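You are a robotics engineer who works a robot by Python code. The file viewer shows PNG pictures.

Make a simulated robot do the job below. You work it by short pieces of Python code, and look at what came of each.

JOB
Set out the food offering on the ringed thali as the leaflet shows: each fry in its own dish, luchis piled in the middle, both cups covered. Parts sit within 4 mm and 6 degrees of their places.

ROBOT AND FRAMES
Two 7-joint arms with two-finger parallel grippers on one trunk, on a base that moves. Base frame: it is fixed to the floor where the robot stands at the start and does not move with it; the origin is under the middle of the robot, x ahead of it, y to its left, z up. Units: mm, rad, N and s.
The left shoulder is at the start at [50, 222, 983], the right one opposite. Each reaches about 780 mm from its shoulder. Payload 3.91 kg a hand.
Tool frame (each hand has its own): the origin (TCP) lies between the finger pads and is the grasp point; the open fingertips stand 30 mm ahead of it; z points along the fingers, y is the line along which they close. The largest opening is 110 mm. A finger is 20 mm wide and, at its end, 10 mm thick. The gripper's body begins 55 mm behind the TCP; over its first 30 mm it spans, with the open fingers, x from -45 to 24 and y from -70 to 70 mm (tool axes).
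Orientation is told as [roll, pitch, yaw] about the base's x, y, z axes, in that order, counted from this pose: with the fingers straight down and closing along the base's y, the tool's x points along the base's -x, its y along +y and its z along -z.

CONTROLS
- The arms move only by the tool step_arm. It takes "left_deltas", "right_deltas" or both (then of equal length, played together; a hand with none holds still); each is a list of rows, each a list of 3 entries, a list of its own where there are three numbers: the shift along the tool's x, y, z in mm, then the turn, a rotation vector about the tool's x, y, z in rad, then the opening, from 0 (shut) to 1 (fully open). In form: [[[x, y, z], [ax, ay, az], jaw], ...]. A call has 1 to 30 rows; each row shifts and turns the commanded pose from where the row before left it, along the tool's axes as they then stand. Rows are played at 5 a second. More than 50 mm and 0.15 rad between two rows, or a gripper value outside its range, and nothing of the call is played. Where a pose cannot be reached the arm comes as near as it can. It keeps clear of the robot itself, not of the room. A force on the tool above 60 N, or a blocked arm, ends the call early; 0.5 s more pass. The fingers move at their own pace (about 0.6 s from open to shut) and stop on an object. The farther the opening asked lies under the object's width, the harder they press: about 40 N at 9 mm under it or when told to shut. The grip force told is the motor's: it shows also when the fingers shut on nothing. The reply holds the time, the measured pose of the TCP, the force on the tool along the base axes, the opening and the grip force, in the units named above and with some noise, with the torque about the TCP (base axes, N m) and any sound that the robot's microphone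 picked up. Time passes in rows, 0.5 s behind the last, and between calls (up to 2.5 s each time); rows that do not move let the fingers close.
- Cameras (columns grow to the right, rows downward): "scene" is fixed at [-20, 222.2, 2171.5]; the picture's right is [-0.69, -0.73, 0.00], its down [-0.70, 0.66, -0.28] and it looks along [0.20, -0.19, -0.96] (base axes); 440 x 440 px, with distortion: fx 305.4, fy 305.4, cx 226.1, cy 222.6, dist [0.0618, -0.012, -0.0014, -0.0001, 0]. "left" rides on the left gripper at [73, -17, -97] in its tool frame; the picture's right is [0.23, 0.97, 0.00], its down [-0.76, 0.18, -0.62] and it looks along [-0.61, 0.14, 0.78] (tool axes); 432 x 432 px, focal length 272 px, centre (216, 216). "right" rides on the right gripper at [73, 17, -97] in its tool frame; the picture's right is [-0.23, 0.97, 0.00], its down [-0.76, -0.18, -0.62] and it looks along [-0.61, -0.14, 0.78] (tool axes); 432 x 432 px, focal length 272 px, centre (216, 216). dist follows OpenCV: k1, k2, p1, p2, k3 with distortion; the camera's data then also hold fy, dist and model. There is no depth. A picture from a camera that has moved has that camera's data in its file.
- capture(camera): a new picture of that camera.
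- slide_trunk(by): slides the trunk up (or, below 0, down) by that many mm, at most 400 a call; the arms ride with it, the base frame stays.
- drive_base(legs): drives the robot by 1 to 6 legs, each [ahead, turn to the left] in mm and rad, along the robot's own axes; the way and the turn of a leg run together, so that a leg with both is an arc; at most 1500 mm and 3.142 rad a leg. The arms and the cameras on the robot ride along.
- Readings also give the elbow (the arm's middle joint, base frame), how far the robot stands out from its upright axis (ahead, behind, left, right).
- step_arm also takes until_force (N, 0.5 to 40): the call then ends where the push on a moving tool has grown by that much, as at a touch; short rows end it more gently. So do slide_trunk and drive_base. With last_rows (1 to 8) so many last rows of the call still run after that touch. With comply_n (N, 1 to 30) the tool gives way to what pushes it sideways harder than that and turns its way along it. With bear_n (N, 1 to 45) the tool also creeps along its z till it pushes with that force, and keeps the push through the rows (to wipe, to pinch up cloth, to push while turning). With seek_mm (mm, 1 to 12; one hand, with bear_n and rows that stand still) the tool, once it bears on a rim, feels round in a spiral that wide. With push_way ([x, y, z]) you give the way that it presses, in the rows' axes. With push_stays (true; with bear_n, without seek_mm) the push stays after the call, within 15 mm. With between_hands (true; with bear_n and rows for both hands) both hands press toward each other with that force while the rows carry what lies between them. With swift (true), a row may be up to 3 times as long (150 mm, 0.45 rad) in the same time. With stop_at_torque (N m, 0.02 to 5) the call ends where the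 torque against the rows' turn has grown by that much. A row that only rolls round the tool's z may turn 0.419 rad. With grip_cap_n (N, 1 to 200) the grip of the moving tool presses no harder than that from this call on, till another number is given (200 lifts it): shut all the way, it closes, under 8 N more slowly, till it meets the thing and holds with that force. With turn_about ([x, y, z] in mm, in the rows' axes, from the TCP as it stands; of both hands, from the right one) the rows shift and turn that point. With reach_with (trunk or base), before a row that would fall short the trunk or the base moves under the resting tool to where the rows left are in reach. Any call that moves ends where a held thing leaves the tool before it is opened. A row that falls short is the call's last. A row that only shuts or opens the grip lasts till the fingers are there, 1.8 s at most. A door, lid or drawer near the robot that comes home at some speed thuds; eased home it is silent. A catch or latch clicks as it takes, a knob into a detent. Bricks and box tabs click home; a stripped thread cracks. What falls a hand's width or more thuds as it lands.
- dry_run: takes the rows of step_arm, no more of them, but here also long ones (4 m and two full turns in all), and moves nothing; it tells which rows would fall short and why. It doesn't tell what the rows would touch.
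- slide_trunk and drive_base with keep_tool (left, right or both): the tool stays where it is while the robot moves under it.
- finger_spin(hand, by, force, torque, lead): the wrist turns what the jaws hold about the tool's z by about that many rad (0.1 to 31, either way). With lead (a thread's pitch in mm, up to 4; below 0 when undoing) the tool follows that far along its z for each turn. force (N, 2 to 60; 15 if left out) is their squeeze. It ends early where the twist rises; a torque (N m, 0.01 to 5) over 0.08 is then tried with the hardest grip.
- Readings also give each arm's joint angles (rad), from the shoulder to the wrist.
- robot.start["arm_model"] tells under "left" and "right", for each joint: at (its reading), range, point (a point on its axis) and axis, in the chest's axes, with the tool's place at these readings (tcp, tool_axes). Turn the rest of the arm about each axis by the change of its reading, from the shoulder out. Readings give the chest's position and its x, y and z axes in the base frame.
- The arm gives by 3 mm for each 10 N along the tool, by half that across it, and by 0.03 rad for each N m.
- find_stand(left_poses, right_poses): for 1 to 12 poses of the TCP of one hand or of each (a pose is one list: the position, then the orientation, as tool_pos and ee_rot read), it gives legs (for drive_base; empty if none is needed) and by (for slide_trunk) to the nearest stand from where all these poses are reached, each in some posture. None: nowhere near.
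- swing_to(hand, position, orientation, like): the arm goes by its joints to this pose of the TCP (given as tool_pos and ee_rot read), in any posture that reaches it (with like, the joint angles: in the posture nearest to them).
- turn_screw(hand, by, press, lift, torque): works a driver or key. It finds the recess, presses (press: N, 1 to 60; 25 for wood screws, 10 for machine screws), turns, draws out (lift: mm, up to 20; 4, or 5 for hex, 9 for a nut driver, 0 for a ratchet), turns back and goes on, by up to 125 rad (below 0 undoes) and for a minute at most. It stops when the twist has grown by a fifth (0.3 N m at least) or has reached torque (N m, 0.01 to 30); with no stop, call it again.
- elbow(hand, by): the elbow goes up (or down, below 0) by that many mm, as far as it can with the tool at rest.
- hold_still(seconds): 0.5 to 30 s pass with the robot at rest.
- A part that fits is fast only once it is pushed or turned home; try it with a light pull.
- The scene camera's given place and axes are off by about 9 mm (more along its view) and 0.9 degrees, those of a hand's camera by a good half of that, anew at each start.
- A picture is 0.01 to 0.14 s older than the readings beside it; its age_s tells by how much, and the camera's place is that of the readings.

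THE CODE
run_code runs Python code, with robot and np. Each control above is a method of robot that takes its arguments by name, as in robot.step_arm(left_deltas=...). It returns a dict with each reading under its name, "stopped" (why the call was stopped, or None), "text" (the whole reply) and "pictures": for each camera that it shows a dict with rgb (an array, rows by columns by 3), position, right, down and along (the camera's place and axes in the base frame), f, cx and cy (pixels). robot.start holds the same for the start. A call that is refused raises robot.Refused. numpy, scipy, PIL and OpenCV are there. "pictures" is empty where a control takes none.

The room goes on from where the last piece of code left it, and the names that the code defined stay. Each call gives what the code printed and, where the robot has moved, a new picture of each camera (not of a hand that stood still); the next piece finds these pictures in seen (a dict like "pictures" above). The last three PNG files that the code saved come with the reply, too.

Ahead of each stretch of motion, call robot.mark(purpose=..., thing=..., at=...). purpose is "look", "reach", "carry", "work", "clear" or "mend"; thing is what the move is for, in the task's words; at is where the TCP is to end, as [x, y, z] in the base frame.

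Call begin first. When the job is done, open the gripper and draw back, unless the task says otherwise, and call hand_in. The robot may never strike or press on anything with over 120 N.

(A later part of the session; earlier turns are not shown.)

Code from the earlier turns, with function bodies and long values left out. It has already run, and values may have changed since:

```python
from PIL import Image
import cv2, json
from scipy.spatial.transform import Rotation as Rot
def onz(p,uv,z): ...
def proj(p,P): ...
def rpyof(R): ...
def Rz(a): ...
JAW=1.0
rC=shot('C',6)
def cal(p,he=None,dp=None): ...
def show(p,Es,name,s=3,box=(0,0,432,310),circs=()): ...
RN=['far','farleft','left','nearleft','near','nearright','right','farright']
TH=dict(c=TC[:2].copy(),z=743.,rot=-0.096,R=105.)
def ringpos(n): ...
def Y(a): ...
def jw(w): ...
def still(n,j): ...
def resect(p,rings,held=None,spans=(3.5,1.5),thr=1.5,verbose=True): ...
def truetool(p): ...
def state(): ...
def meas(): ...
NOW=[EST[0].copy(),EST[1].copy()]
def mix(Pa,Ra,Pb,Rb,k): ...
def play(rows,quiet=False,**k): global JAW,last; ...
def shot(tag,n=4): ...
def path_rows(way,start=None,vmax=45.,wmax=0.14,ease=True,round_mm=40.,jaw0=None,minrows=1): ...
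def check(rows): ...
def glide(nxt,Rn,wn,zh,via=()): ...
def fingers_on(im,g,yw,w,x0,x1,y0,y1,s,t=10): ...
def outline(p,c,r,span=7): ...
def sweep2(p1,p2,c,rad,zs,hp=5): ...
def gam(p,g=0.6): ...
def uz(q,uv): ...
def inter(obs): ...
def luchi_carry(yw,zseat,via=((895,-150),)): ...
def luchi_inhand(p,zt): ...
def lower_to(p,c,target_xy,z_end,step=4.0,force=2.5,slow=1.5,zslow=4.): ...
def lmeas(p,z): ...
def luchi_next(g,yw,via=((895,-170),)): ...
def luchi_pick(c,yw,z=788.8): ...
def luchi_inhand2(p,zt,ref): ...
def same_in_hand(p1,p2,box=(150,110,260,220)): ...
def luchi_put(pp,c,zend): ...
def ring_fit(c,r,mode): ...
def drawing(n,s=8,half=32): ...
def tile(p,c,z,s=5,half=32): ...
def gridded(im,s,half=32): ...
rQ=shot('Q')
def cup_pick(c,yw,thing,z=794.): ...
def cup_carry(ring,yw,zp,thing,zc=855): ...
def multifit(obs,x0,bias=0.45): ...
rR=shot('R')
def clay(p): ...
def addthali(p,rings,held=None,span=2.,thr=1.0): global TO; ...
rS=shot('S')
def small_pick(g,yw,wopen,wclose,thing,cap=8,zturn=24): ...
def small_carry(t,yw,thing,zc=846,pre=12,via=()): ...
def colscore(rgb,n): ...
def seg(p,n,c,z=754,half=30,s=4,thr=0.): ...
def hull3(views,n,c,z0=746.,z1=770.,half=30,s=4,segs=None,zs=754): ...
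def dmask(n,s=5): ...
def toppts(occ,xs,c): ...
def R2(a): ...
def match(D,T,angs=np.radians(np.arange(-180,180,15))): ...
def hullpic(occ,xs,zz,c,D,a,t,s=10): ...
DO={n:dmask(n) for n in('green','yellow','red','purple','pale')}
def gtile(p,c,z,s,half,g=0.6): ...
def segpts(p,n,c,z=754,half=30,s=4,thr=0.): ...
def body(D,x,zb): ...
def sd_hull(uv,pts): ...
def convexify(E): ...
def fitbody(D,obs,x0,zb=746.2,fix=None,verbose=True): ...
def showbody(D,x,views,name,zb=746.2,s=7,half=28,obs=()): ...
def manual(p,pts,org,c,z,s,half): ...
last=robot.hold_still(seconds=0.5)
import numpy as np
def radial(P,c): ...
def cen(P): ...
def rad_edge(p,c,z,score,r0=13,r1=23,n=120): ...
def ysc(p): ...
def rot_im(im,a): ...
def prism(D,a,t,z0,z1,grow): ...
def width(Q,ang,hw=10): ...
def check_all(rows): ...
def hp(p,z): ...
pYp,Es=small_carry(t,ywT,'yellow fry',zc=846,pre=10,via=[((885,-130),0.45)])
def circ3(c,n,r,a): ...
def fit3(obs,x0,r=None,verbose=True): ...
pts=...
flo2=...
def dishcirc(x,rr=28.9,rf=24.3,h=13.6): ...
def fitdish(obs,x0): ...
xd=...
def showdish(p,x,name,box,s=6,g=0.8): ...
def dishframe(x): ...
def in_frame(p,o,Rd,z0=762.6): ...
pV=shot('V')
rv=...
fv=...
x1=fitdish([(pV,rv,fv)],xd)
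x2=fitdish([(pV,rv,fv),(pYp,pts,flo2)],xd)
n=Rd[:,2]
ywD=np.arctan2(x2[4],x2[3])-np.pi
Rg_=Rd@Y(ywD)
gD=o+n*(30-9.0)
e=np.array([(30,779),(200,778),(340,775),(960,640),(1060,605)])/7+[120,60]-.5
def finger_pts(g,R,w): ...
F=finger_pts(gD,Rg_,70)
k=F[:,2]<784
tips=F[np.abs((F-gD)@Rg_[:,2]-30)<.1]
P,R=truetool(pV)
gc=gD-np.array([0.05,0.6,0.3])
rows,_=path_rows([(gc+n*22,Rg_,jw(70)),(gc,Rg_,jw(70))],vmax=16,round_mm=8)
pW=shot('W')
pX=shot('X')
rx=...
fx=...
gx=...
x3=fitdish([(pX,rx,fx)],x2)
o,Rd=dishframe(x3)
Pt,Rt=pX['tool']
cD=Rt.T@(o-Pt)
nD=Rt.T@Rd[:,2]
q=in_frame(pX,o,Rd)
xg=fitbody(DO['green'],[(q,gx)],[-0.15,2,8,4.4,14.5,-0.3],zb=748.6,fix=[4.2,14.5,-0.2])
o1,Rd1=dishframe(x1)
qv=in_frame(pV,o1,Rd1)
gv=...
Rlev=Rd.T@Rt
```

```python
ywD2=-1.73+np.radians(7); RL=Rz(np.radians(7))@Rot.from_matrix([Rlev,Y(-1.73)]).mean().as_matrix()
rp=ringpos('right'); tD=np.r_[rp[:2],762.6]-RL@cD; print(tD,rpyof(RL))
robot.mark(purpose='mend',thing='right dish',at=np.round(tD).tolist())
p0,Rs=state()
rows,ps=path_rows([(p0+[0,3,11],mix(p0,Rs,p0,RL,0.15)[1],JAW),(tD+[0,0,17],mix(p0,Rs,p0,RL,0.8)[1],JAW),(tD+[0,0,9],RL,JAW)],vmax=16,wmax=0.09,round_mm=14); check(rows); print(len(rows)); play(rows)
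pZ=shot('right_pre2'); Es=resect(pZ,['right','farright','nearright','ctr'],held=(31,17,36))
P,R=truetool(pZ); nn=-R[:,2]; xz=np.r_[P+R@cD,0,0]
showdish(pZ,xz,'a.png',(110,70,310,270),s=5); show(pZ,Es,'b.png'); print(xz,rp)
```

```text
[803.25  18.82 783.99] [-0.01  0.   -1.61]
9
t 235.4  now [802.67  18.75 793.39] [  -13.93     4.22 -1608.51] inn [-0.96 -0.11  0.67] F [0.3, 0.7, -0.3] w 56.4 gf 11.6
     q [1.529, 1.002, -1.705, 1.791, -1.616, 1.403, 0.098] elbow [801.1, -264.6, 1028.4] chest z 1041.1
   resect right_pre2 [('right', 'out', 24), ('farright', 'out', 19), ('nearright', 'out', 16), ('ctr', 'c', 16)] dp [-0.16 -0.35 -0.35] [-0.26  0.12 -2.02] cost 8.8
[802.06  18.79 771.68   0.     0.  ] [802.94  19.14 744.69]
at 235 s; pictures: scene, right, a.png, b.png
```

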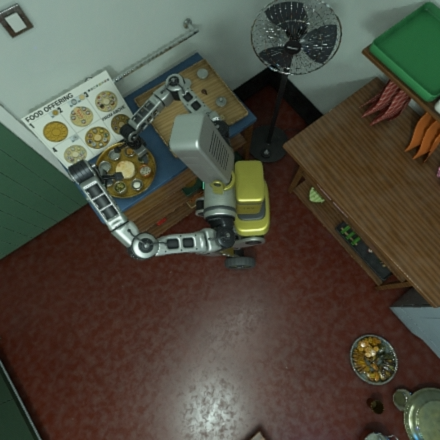

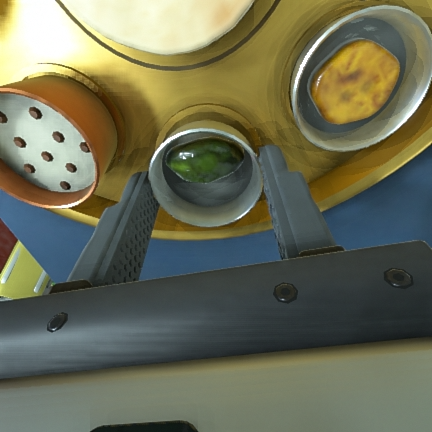

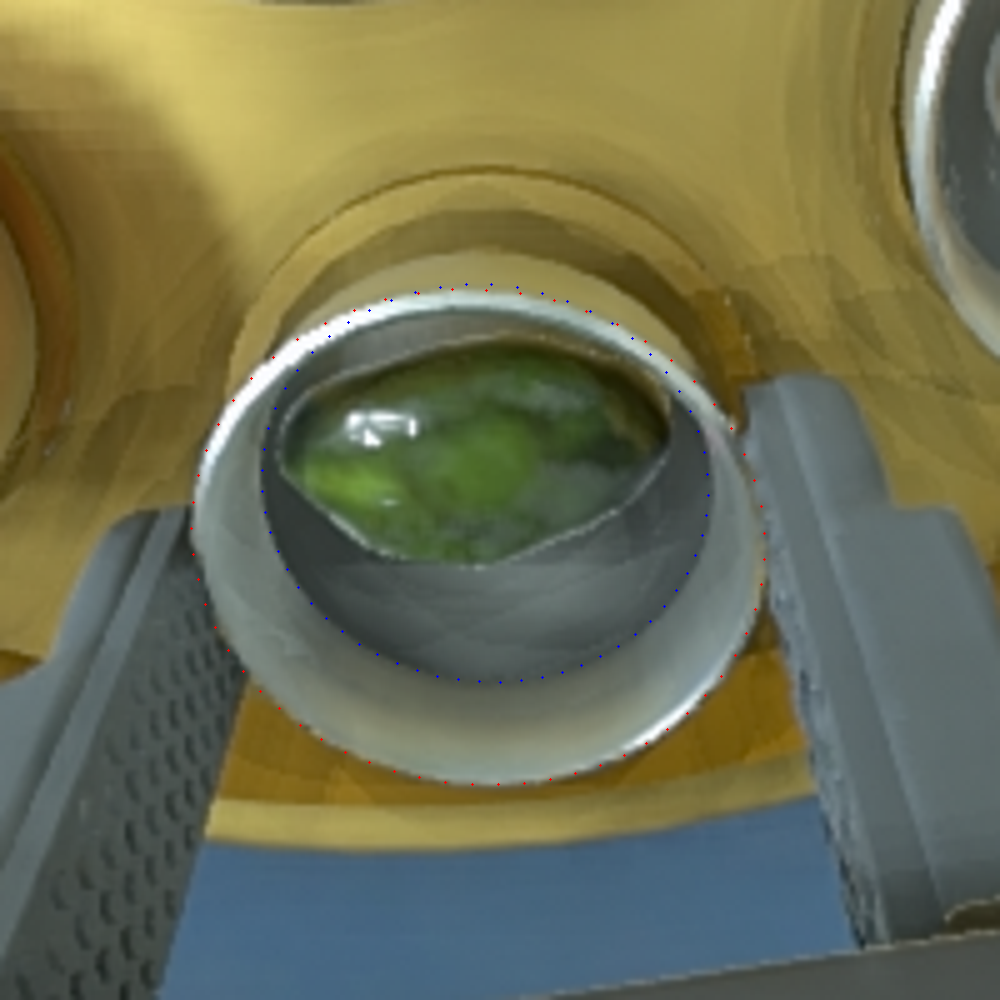

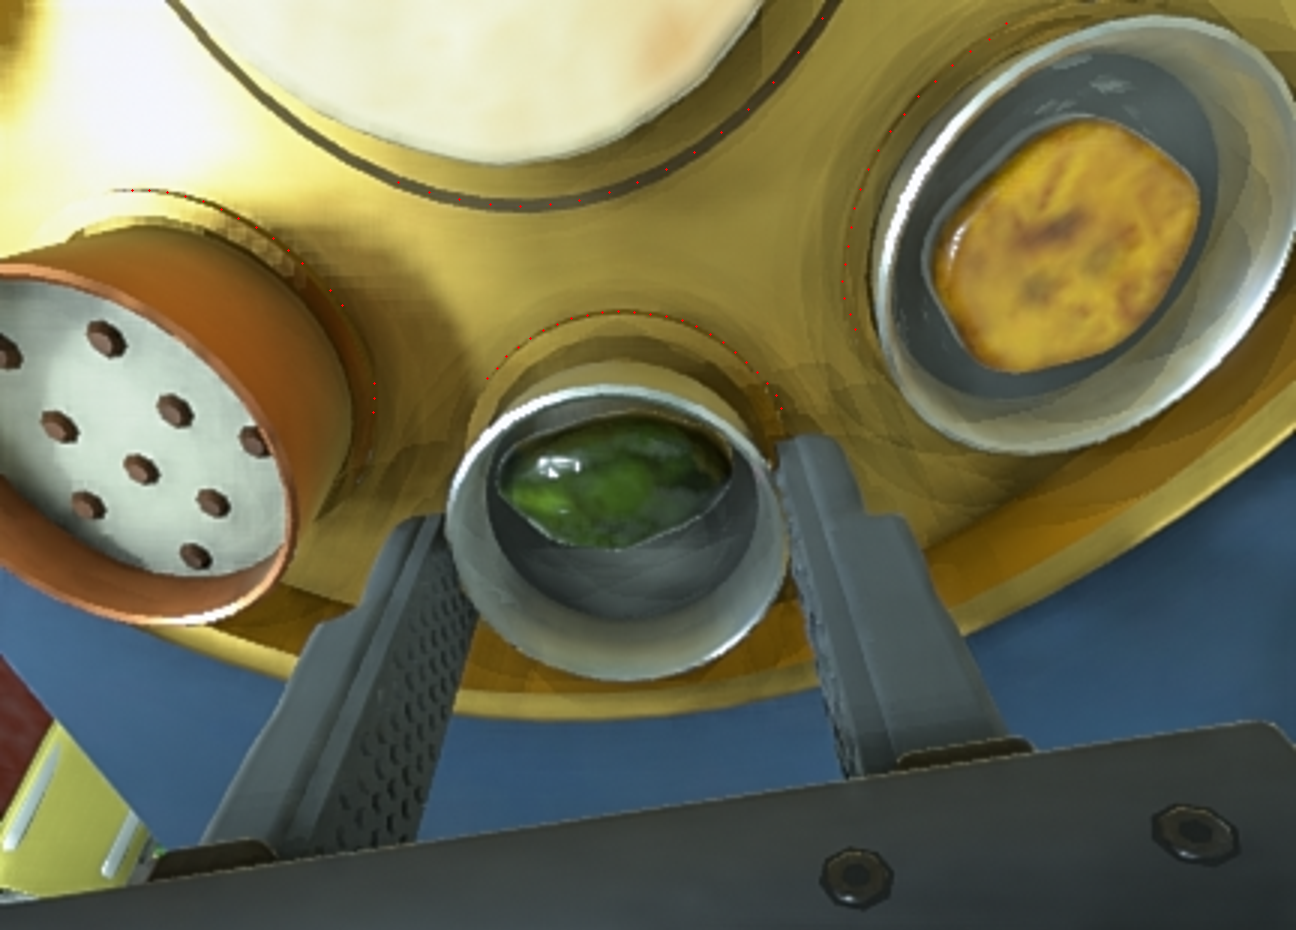

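```python
robot.mark(purpose='mend',thing='right dish',at=np.round(tD).tolist())
lower_to(pZ,cD,rp[:2],782.6,step=3.5,force=2.5,slow=1.0,zslow=3.)
pZ2=shot('right_seat2'); Es=resect(pZ2,['right','farright','nearright','ctr'],held=(31,17,36))
P,R=truetool(pZ2); xz=np.r_[P+R@cD,0,0]; print(P,xz,rp)
showdish(pZ2,np.r_[rp[:2],762.6,0,0],'a.png',(110,70,310,270),s=5)
```

```text
off [-0.88 -0.35]
t 237.6 STOPPED: stopped in row 7 (right hand): the force on the tool changed by as much as was asked; the commanded pose now lies on the row's line, as far along as the tool got now [803.27  18.69 783.62] [  -16.56     3.38 -1610.2 ] inn [-0.62 -0.45  0.93] F [0.4, 0.9, 0.0] w 56.4 gf 12.3
    ["stopped in row 7 (right hand): the force on the tool changed by as much as was asked; the commanded pose now lies on the row's line, as far along as the tool got"]
   resect right_seat2 [('farright', 'out', 15), ('nearright', 'out', 19), ('ctr', 'c', 14)] dp [0.46 0.18 0.89] [-0.23 -0.23 -2.62] cost 6.7
[803.57  18.9  784.53] [803.22  19.26 763.14   0.     0.  ] [802.94  19.14 744.69]
at 238 s; pictures: scene, right, a.png
```

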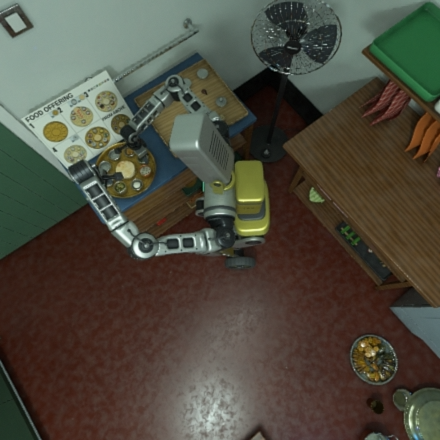

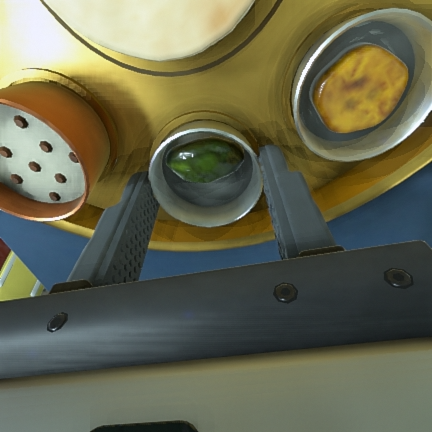

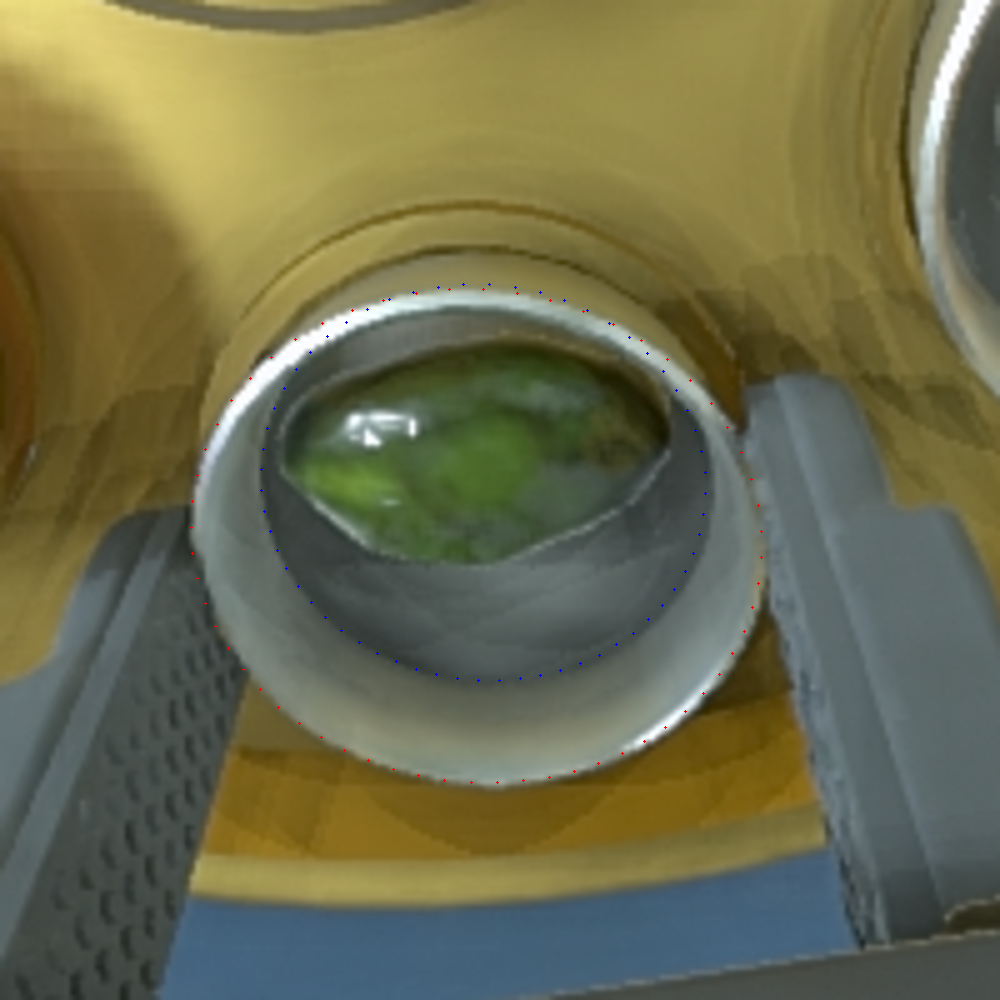

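```python
ywP=np.radians(-96); lean=np.radians(32); uP=-np.array([np.cos(ywP),np.sin(ywP),0]); 
RP=Rot.from_rotvec(np.cross([0,0,1],-uP)*lean).as_matrix()@Y(ywP); eT=np.array([-10,0,30.]); print(rpyof(RP),RP@eT,RP@[10,0,30])
cDish=np.r_[803.0,19.1,0]; lat=np.array([uP[1],-uP[0],0])
def tcp_for(u,z,l=0.3): return cDish+uP*u+lat*l+[0,0,z]-RP@eT
p0,Rs=state()
robot.mark(purpose='clear',thing='right dish',at=np.round(p0+[0,0,26]).tolist())
play(still(2,jw(66)),quiet=True)
pA=shot('right_open2',3)
rows,ps=path_rows([(p0+[0,0,22],Rs,jw(66)),(tcp_for(16.5,785),mix(p0,Rs,p0,RP,0.7)[1],jw(8)),(tcp_for(16.5,772),RP,jw(0))],vmax=20,wmax=0.12,round_mm=8)
print(len(rows)); print([(round(p[2],1),round(r[2]*110)) for (p,_),r in zip(ps,rows)])
r2_,_=path_rows([(tcp_for(16.5,761),RP,0),(tcp_for(6,761),RP,0)],start=ps[-1],vmax=8); check(rows+r2_)
robot.mark(purpose='mend',thing='green fry',at=np.round(tcp_for(6.9,760.9)).tolist())
play(rows)
pB=shot('nudge_pre'); Es=resect(pB,['right','farright','nearright','ctr'],held=(31,17,36)); show(pB,Es,'b.png')
showdish(pB,np.r_[cDish[:2],762.6,0,0],'a.png',(110,70,310,270),s=5)
```

```text
[ 0.    0.56 -1.68] [  0.78   7.38 -30.74] [  2.55  24.24 -20.14]
t 238.4  now [803.27  18.68 783.6 ] [  -16.62     3.31 -1610.19] inn [-0.01 -0.01 -0.04] F [0.7, -0.1, 0.3] w 66.7 gf 0.1
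9
[(np.float64(789.2), 66), (np.float64(801.8), 66), (np.float64(808.4), 50), (np.float64(811.4), 33), (np.float64(814.4), 15), (np.float64(811.9), 6), (np.float64(806.8), 2), (np.float64(803.8), 1), (np.float64(802.7), 0)]
t 240.7  now [804.16  28.29 802.73] [    5.84   558.48 -1671.08] inn [-0.15  0.32 -0.01] F [0.2, -0.5, -0.4] w 39.7 gf 0.0
     q [1.388, 1.3, -1.634, 2.042, -1.824, 0.831, 0.169] elbow [780.2, -352.1, 1019.4] chest z 1041.1
   resect nudge_pre [('nearright', 'out', 6), ('ctr', 'c', 22)] dp [ 0.43 -0.47 -0.5 ] [-0.38 -0.67  0.38] cost 3.6
at 242 s; pictures: scene, right, b.png, a.png
```

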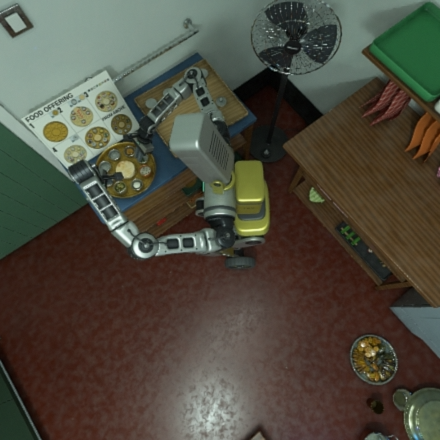

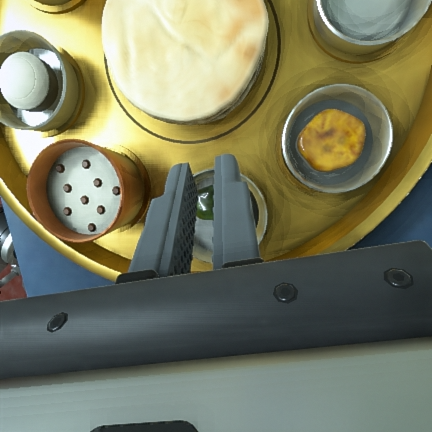

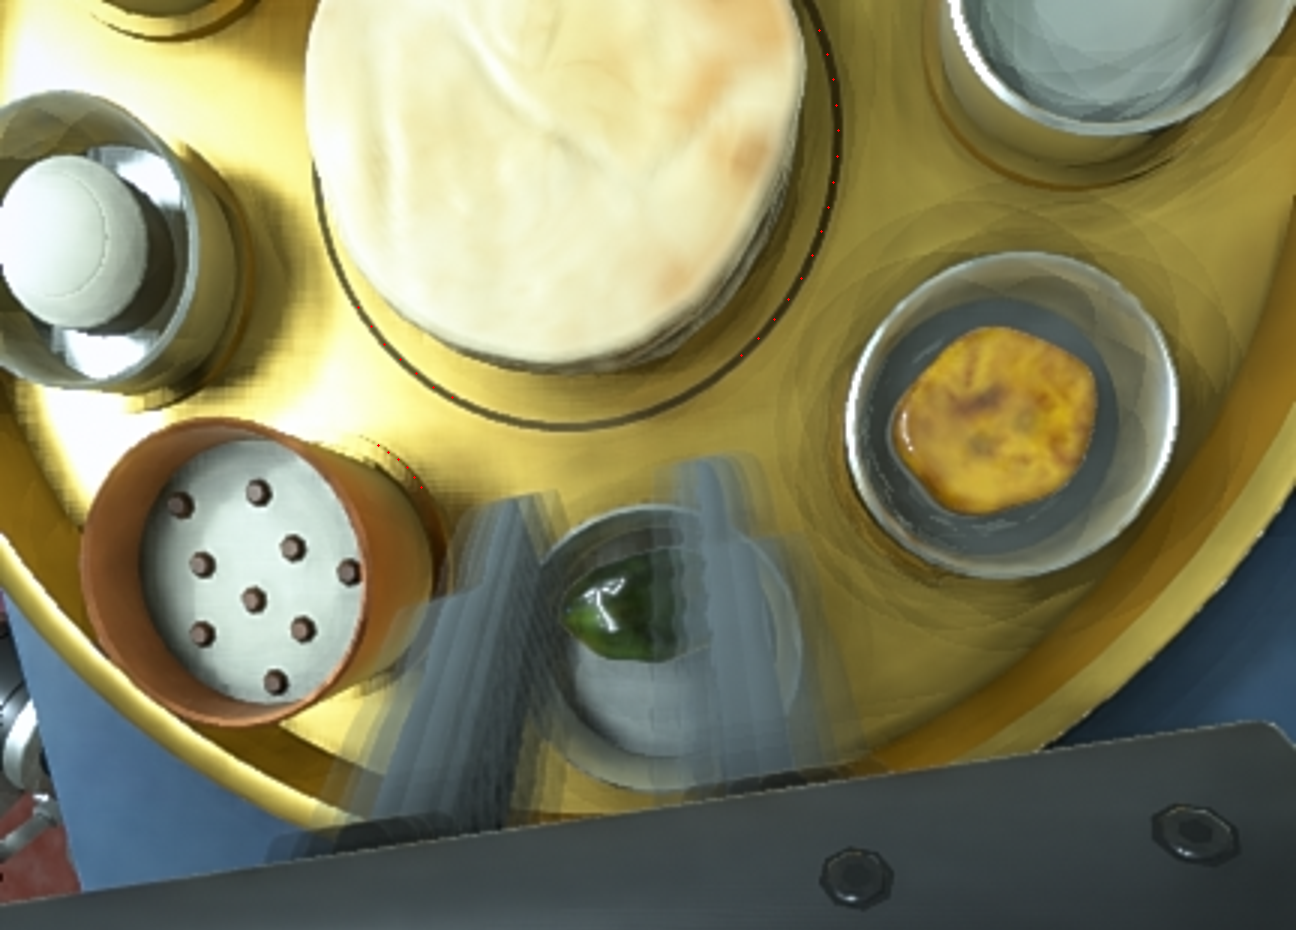

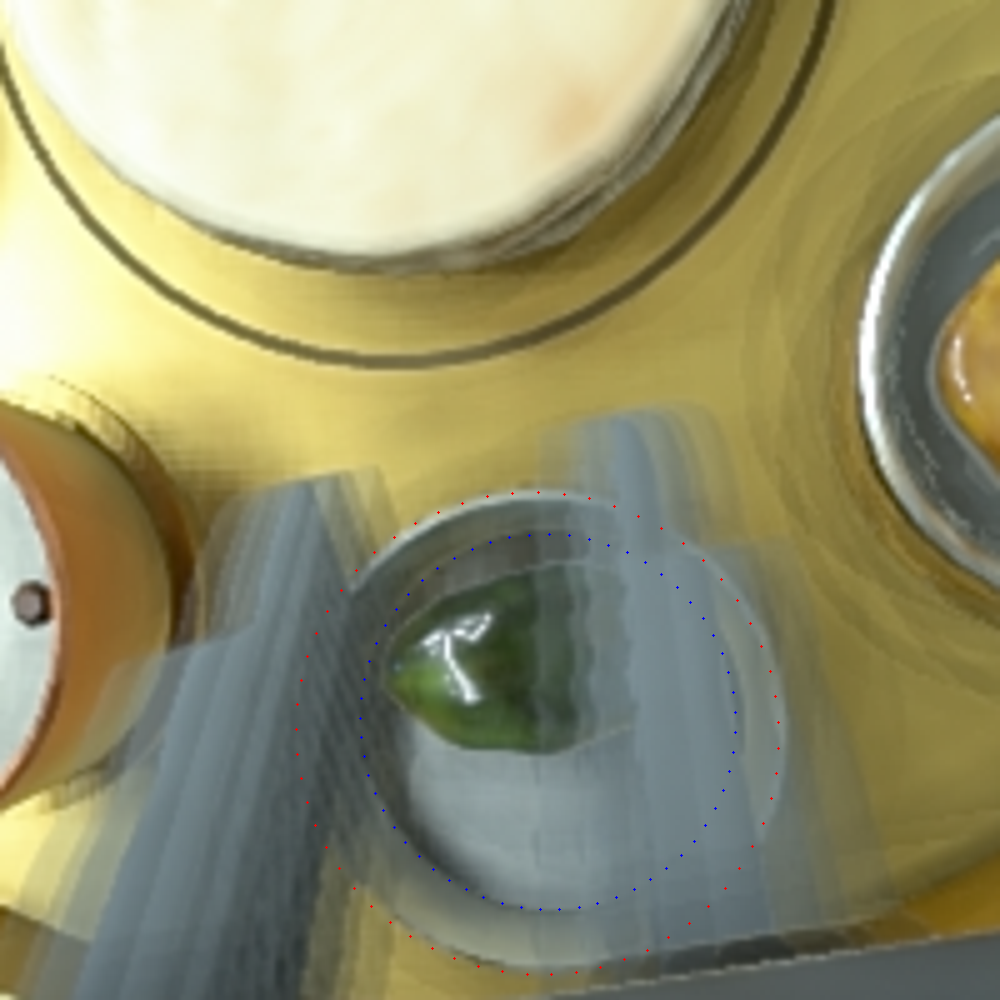

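```python
pB2=shot('nudge_pre2'); pB2['dp']=pB['dp'].copy()
r=robot.capture(camera='right'); print({k:r[k] for k in r if k.startswith('right_') or k=='t'})
P,R=truetool(pB2); e=P+R@eT; print('edge u,l,z',(e-cDish)@uP,(e-cDish)@lat,e[2])
im=showdish(pB2,np.r_[cDish[:2],762.6,0,0],None,(150,130,290,270),s=7)
Pn,Rn=pB2['tool']; pp=dict(pB2); pp['dp']=np.zeros(6)
for c in [(-10,-10,30),(-10,0,30),(-10,10,30),(10,-10,30),(10,0,30),(10,10,30)]:
    u,v=proj(cal(pp),(Pn+Rn@np.array(c,float))[None])[0]; cv2.circle(im,(int((u+.5-150)*7),int((v+.5-130)*7)),3,(255,255,0),-1)
Image.fromarray(im).save('a.png')
```

```text
{}
edge u,l,z 16.199251309850812 0.91928525350442 771.4779289623284
Traceback (most recent call last):
  File "code117", line 7, in <module>
    u,v=proj(cal(pp),(Pn+Rn@np.array(c,float))[None])[0]; cv2.circle(im,(int((u+.5-150)*7),int((v+.5-130)*7)),3,(255,255,0),-1)
    ^^^
TypeError: cannot unpack non-iterable numpy.float64 object
at 243 s; pictures: none, as the robot has not moved
```

```python
pB2=shot('nudge_pre2'); pB2['dp']=pB['dp'].copy()
im=showdish(pB2,np.r_[cDish[:2],762.6,0,0],None,(150,130,290,270),s=7)
Pn,Rn=pB2['tool']; pp=dict(pB2); pp['dp']=np.zeros(6)
C=np.array([(-10,-10,30),(-10,0,30),(-10,10,30),(10,-10,30),(10,0,30),(10,10,30)],float)
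for u,v in proj(cal(pp),Pn+C@Rn.T): cv2.circle(im,(int((u+.5-150)*7),int((v+.5-130)*7)),3,(255,255,0),-1)
Image.fromarray(im).save('a.png')
xg=fitbody(DO['green'],[(pA,gx)],[0,804,27,4.4,14.5,-0.3],zb=748.6,fix=[4.2,14.5,-0.2]); print((xg[1:3]-cDish[:2])@uP[:2],(xg[1:3]-cDish[:2])@lat[:2])
showdish(pA,np.r_[cDish[:2],762.6,0,0],'b.png',(110,70,310,270),s=5)
```

```text
a 0.9 deg t [804.34  27.65] ze,zt,grow [ 4.2 14.5 -0.2] rms 0.61
8.645454865419753 0.4353782813056159
at 243 s; pictures: a.png, b.png
```

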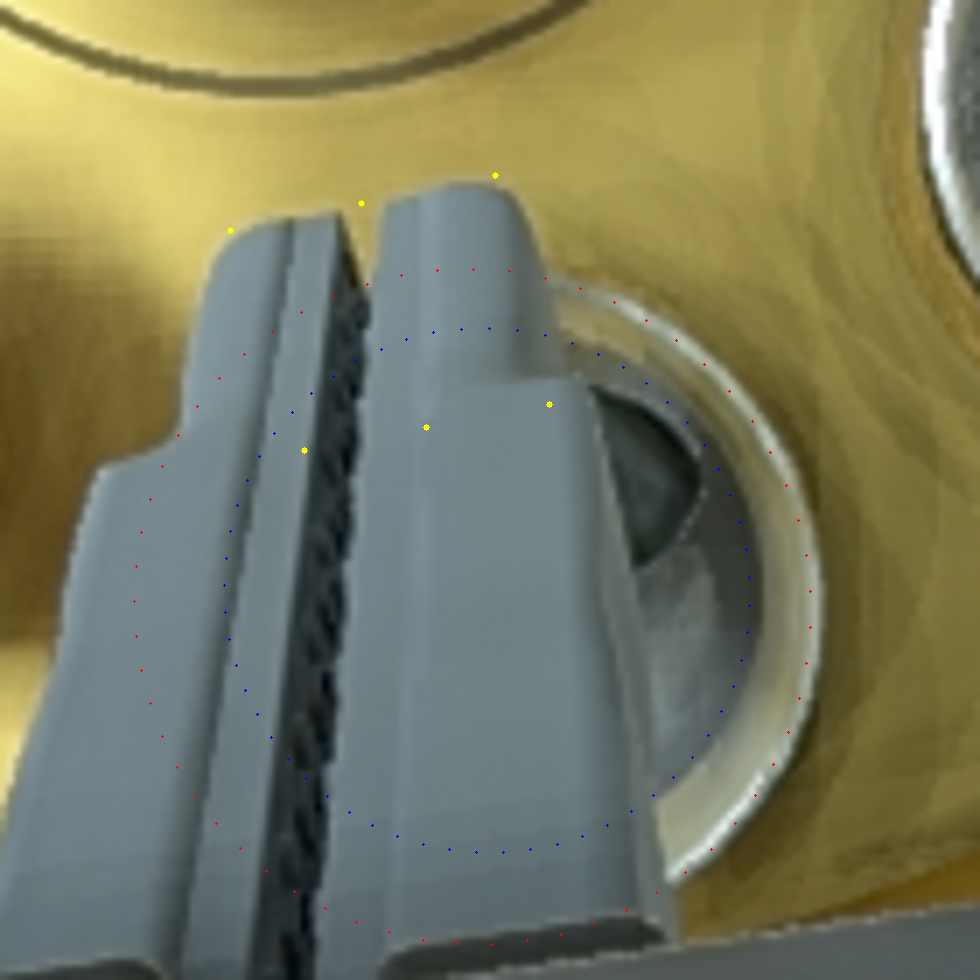

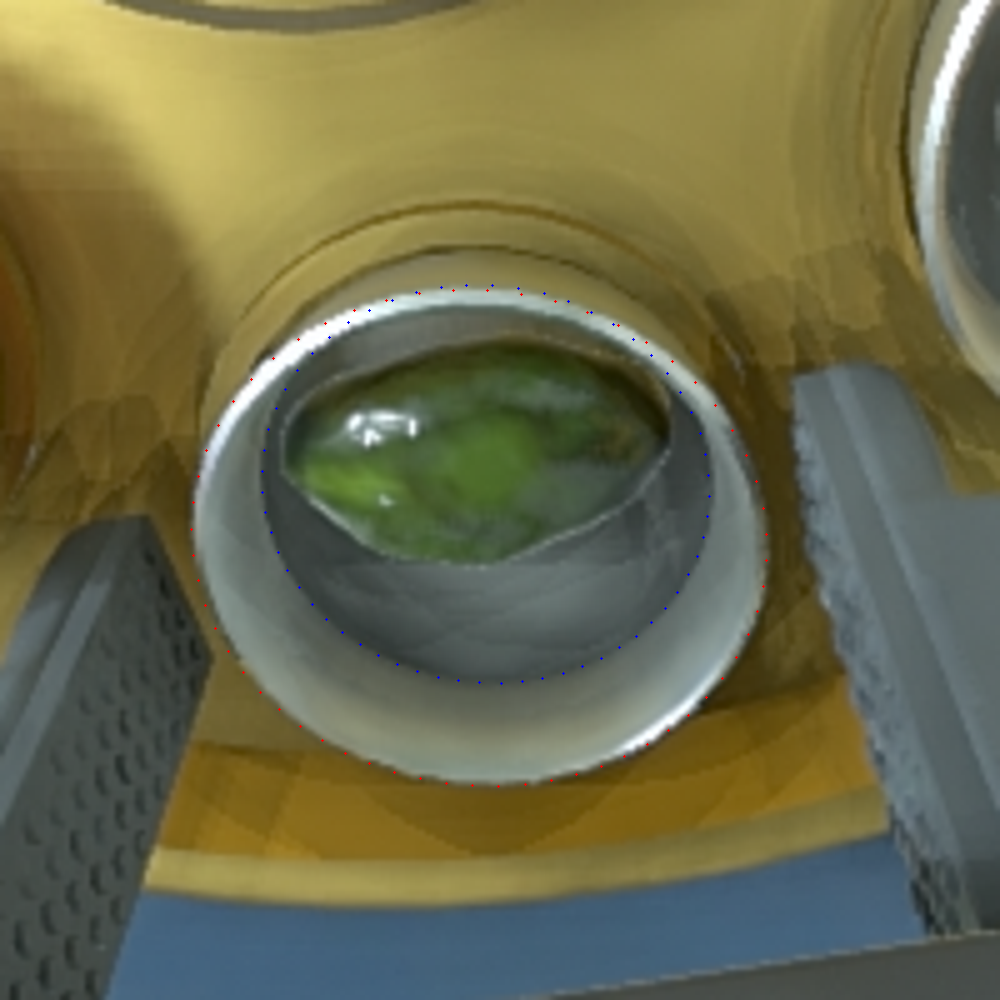

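```python
p0,Rs=state(); robot.mark(purpose='mend',thing='green fry',at=np.round(tcp_for(6.9,760.9)).tolist())
pa=p0+uP*0.4+[0,0,-7.5]; pb=p0+uP*0.4+[0,0,-10.6]
r1_,_=path_rows([(pa,Rs,0)],vmax=4,ease=False); r2_,_=path_rows([(pb,Rs,0)],start=(pa,Rs),vmax=1.1,ease=False)
play(r1_+r2_,until_force=2,quiet=True)
pC=shot('nudge_low',3); resect(pC,['farright','nearright','near','far','ctr'],held=(31,17,36)); P,R=truetool(pC); e=P+R@eT; print('edge u,l,z',(e-cDish)@uP,(e-cDish)@lat,e[2])
showdish(pC,np.r_[cDish[:2],762.6,0,0],'a.png',(150,130,290,270),s=6)
if not last['stopped']:
    p0,Rs=state(); rows,_=path_rows([(p0-uP*9.6,Rs,0)],vmax=2,ease=False); play(rows,until_force=3,quiet=True)
    pD=shot('nudge_end',3); resect(pD,['farright','nearright','near','far','ctr'],held=(31,17,36)); P,R=truetool(pD); e=P+R@eT; print('edge u,l,z',(e-cDish)@uP,(e-cDish)@lat,e[2])
    showdish(pD,np.r_[cDish[:2],762.6,0,0],'b.png',(150,130,290,270),s=6)
```

```text
t 244.2  now [804.13  29.   792.64] [    6.2    558.27 -1671.18] inn [-0.2   0.7   0.85] F [0.3, -0.7, -0.7] w 0.0 gf 30.9
   resect nudge_low [('farright', 'out', 20), ('nearright', 'out', 11), ('near', 'out', 18), ('far', 'out', 23), ('ctr', 'c', 22)] dp [ 0.12 -0.2  -0.6 ] [ 0.11 -0.35 -0.94] cost 11.8
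edge u,l,z 17.22801581019667 0.435379021065797 761.3008574246002
t 245.6  now [802.97  19.95 792.59] [    7.5    558.11 -1670.6 ] inn [-0.38  1.25  0.4 ] F [-0.7, -0.3, 0.0] w 0.0 gf 31.0
   resect nudge_end [('farright', 'out', 20), ('nearright', 'out', 12), ('near', 'out', 16), ('far', 'out', 20), ('ctr', 'c', 25)] dp [ 0.21 -0.23 -0.39] [ 0.58 -0.34 -1.16] cost 12.3
edge u,l,z 8.160141392995357 0.33968465097756484 761.4466464238187
at 246 s; pictures: scene, right, a.png, b.png
```

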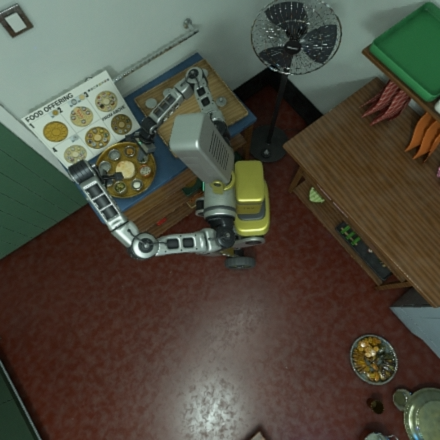

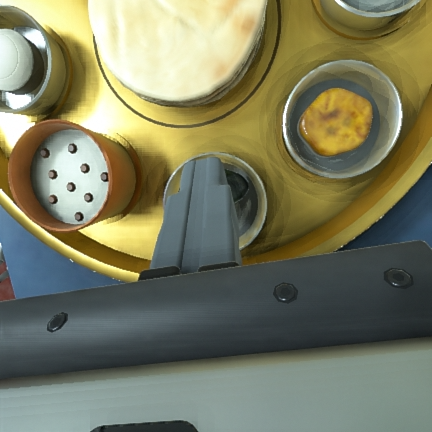

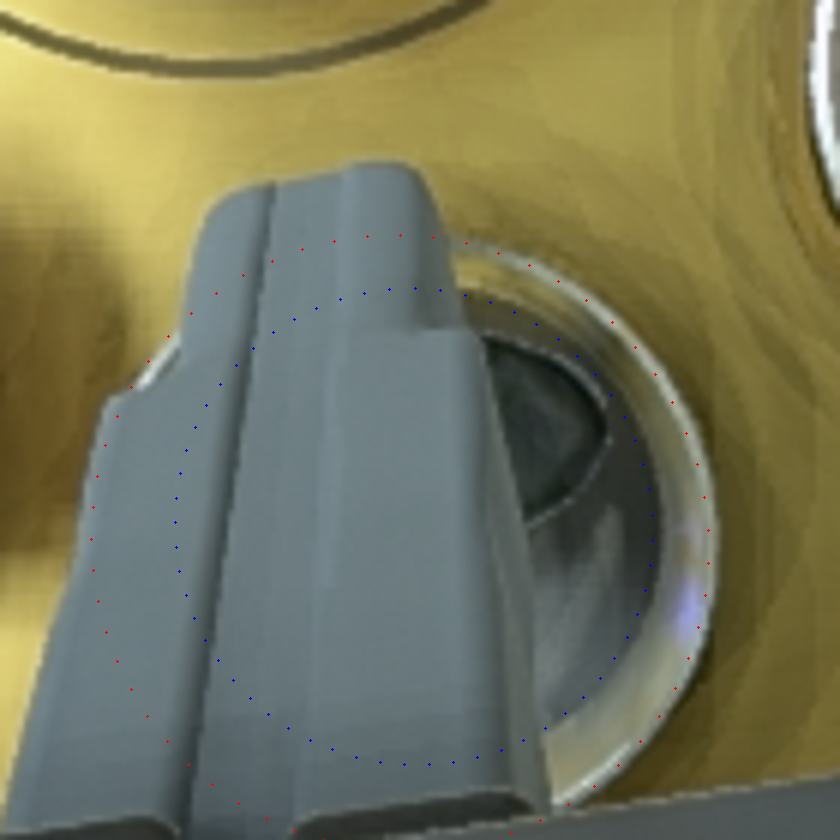

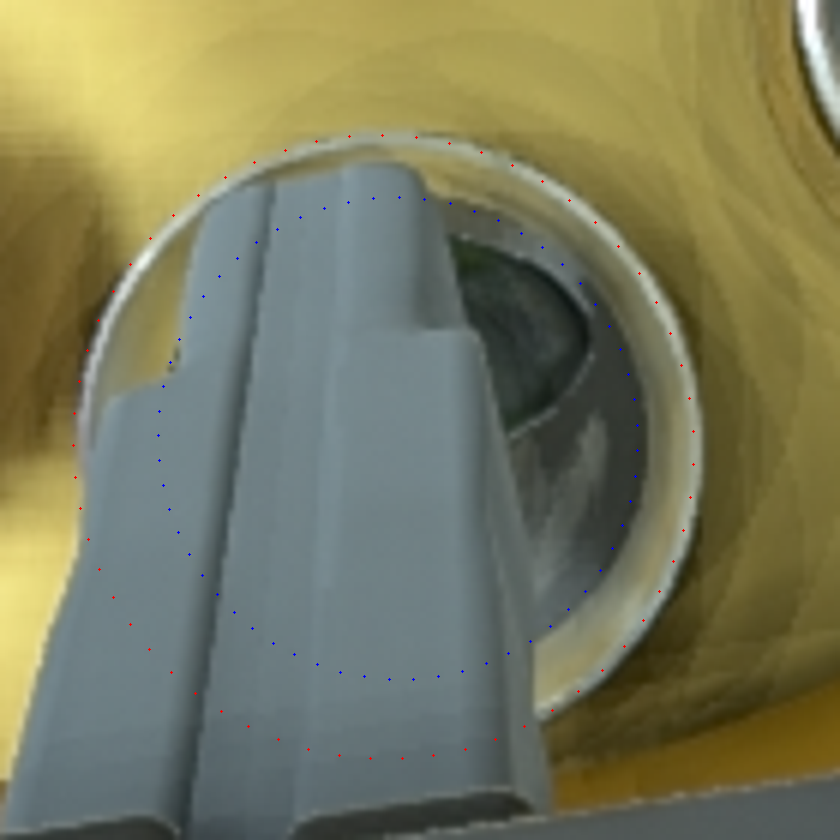

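```python
def edge(tag):
    p=shot(tag,3); resect(p,['farright','nearright','near','far','ctr'],held=(31,17,36),verbose=False); P,R=truetool(p); e=P+R@eT; print(tag,'edge u,l,z %.2f %.2f %.2f'%((e-cDish)@uP,(e-cDish)@lat,e[2])); return p
p0,Rs=state(); robot.mark(purpose='mend',thing='green fry',at=np.round(tcp_for(7.5,759.4)).tolist())
pa=p0+uP*7.3; pb=pa+[0,0,-2.1]
r1_,_=path_rows([(pa,Rs,0)],vmax=3.8,ease=False); r2_,_=path_rows([(pb,Rs,0)],start=(pa,Rs),vmax=0.55,ease=False)
play(r1_+r2_,until_force=2,quiet=True)
pC=edge('nudge_low2'); showdish(pC,np.r_[cDish[:2],762.6,0,0],'a.png',(150,130,290,270),s=6)
if not last['stopped']:
    p0,Rs=state(); rows,_=path_rows([(p0-uP*8.,Rs,0)],vmax=2,ease=False); play(rows,until_force=3,quiet=True)
    pD=edge('nudge_end2'); showdish(pD,np.r_[cDish[:2],762.6,0,0],'b.png',(150,130,290,270),s=6)
```

```text
t 246.9  now [803.98  27.1  790.99] [    7.6    558.27 -1669.44] inn [0.18 0.54 1.07] F [-0.3, -1.5, -0.6] w 0.0 gf 31.1
nudge_low2 edge u,l,z 15.58 0.25 759.85
t 248.3  now [803.61  18.48 789.97] [    7.56   558.83 -1669.77] inn [ 0.88 -0.8  -1.08] F [-0.1, -0.7, 0.4] w 0.0 gf 31.2
nudge_end2 edge u,l,z 6.88 0.83 758.90
at 248 s; pictures: scene, a.png, b.png
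```

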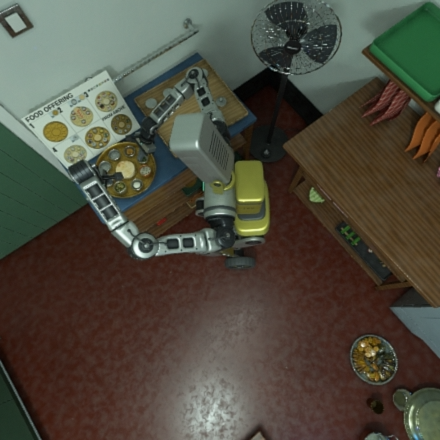

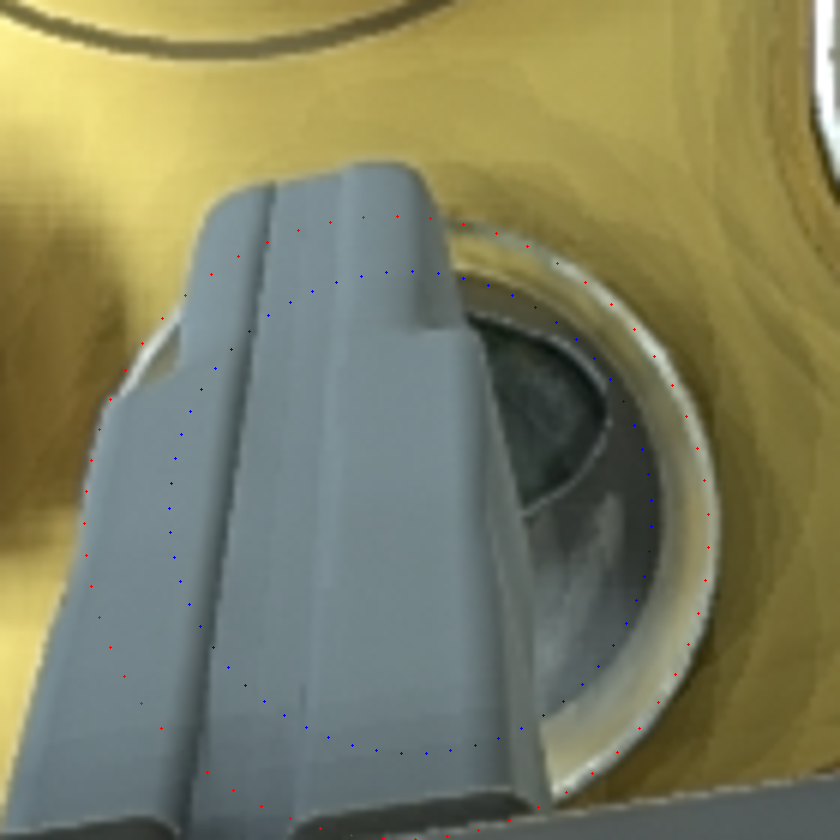

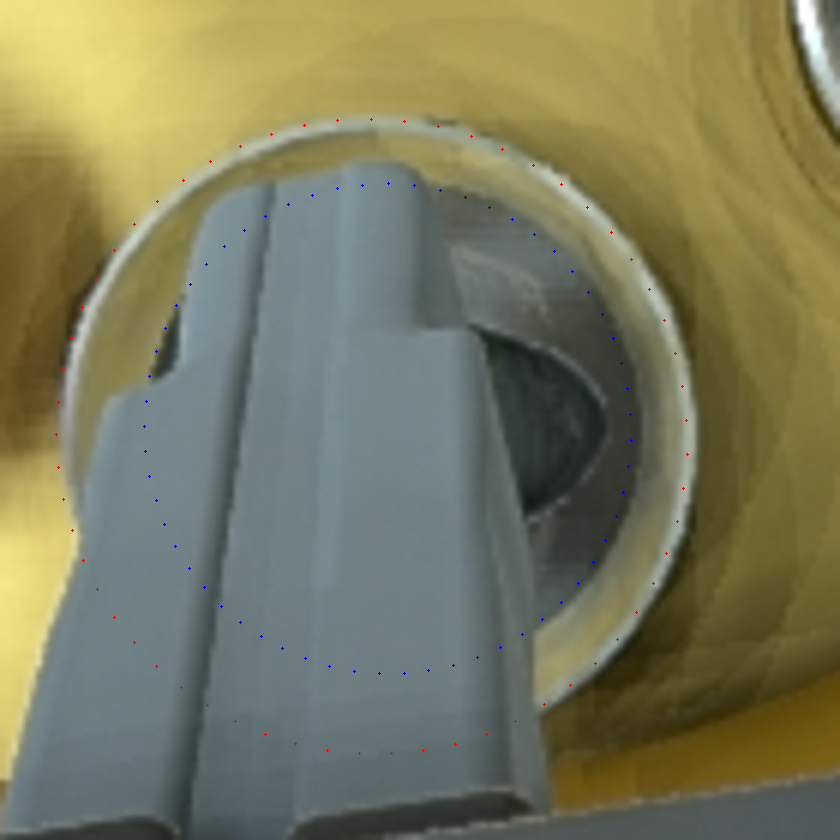

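```python
p0,Rs=state(); pe=np.array([803,12,822.]); robot.mark(purpose='clear',thing='green fry',at=pe.tolist())
rows,ps=path_rows([(p0+uP*1.5+[0,0,12],Rs,0),(pe,Y(-1.6),jw(50))],vmax=24,wmax=0.14,round_mm=6); print([(round(p[2],1),round(r[2]*110)) for (p,_),r in zip(ps,rows)]); check(rows); play(rows)
pE=shot('green_chk'); Es=resect(pE,RN+['ctr']); 
showdish(pE,np.r_[cDish[:2],762.6,0,0],'a.png',(130,70,280,220),s=7)
cRd=(746,-159)
vs=[rC,rS,rQ,pV,pW,rR]
ims=[gtile(p,cRd,754,6,32) for p in vs]
Image.fromarray(np.vstack([np.hstack(ims[:3]),np.hstack(ims[3:])])).save('b.png')
```

```text
[(np.float64(796.7), 0), (np.float64(804.4), 5), (np.float64(809.0), 17), (np.float64(813.5), 28), (np.float64(817.4), 38), (np.float64(820.0), 45), (np.float64(821.4), 49), (np.float64(822.0), 50)]
t 250.6  now [803.29  12.55 822.66] [   -0.65    -0.79 -1599.86] inn [0.48 0.92 1.11] F [0.2, -0.1, 0.3] w 50.2 gf 0.1
     q [1.595, 1.028, -1.688, 1.826, -1.581, 1.477, 0.093] elbow [802.4, -273.3, 1037.2] chest z 1038.7
   resect green_chk [('nearright', 'out', 15), ('right', 'out', 21), ('farright', 'out', 12), ('ctr', 'c', 17)] dp [-0.04 -0.26 -0.72] [-0.28  0.15  0.22] cost 8.4
at 251 s; pictures: scene, right, a.png, b.png
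```

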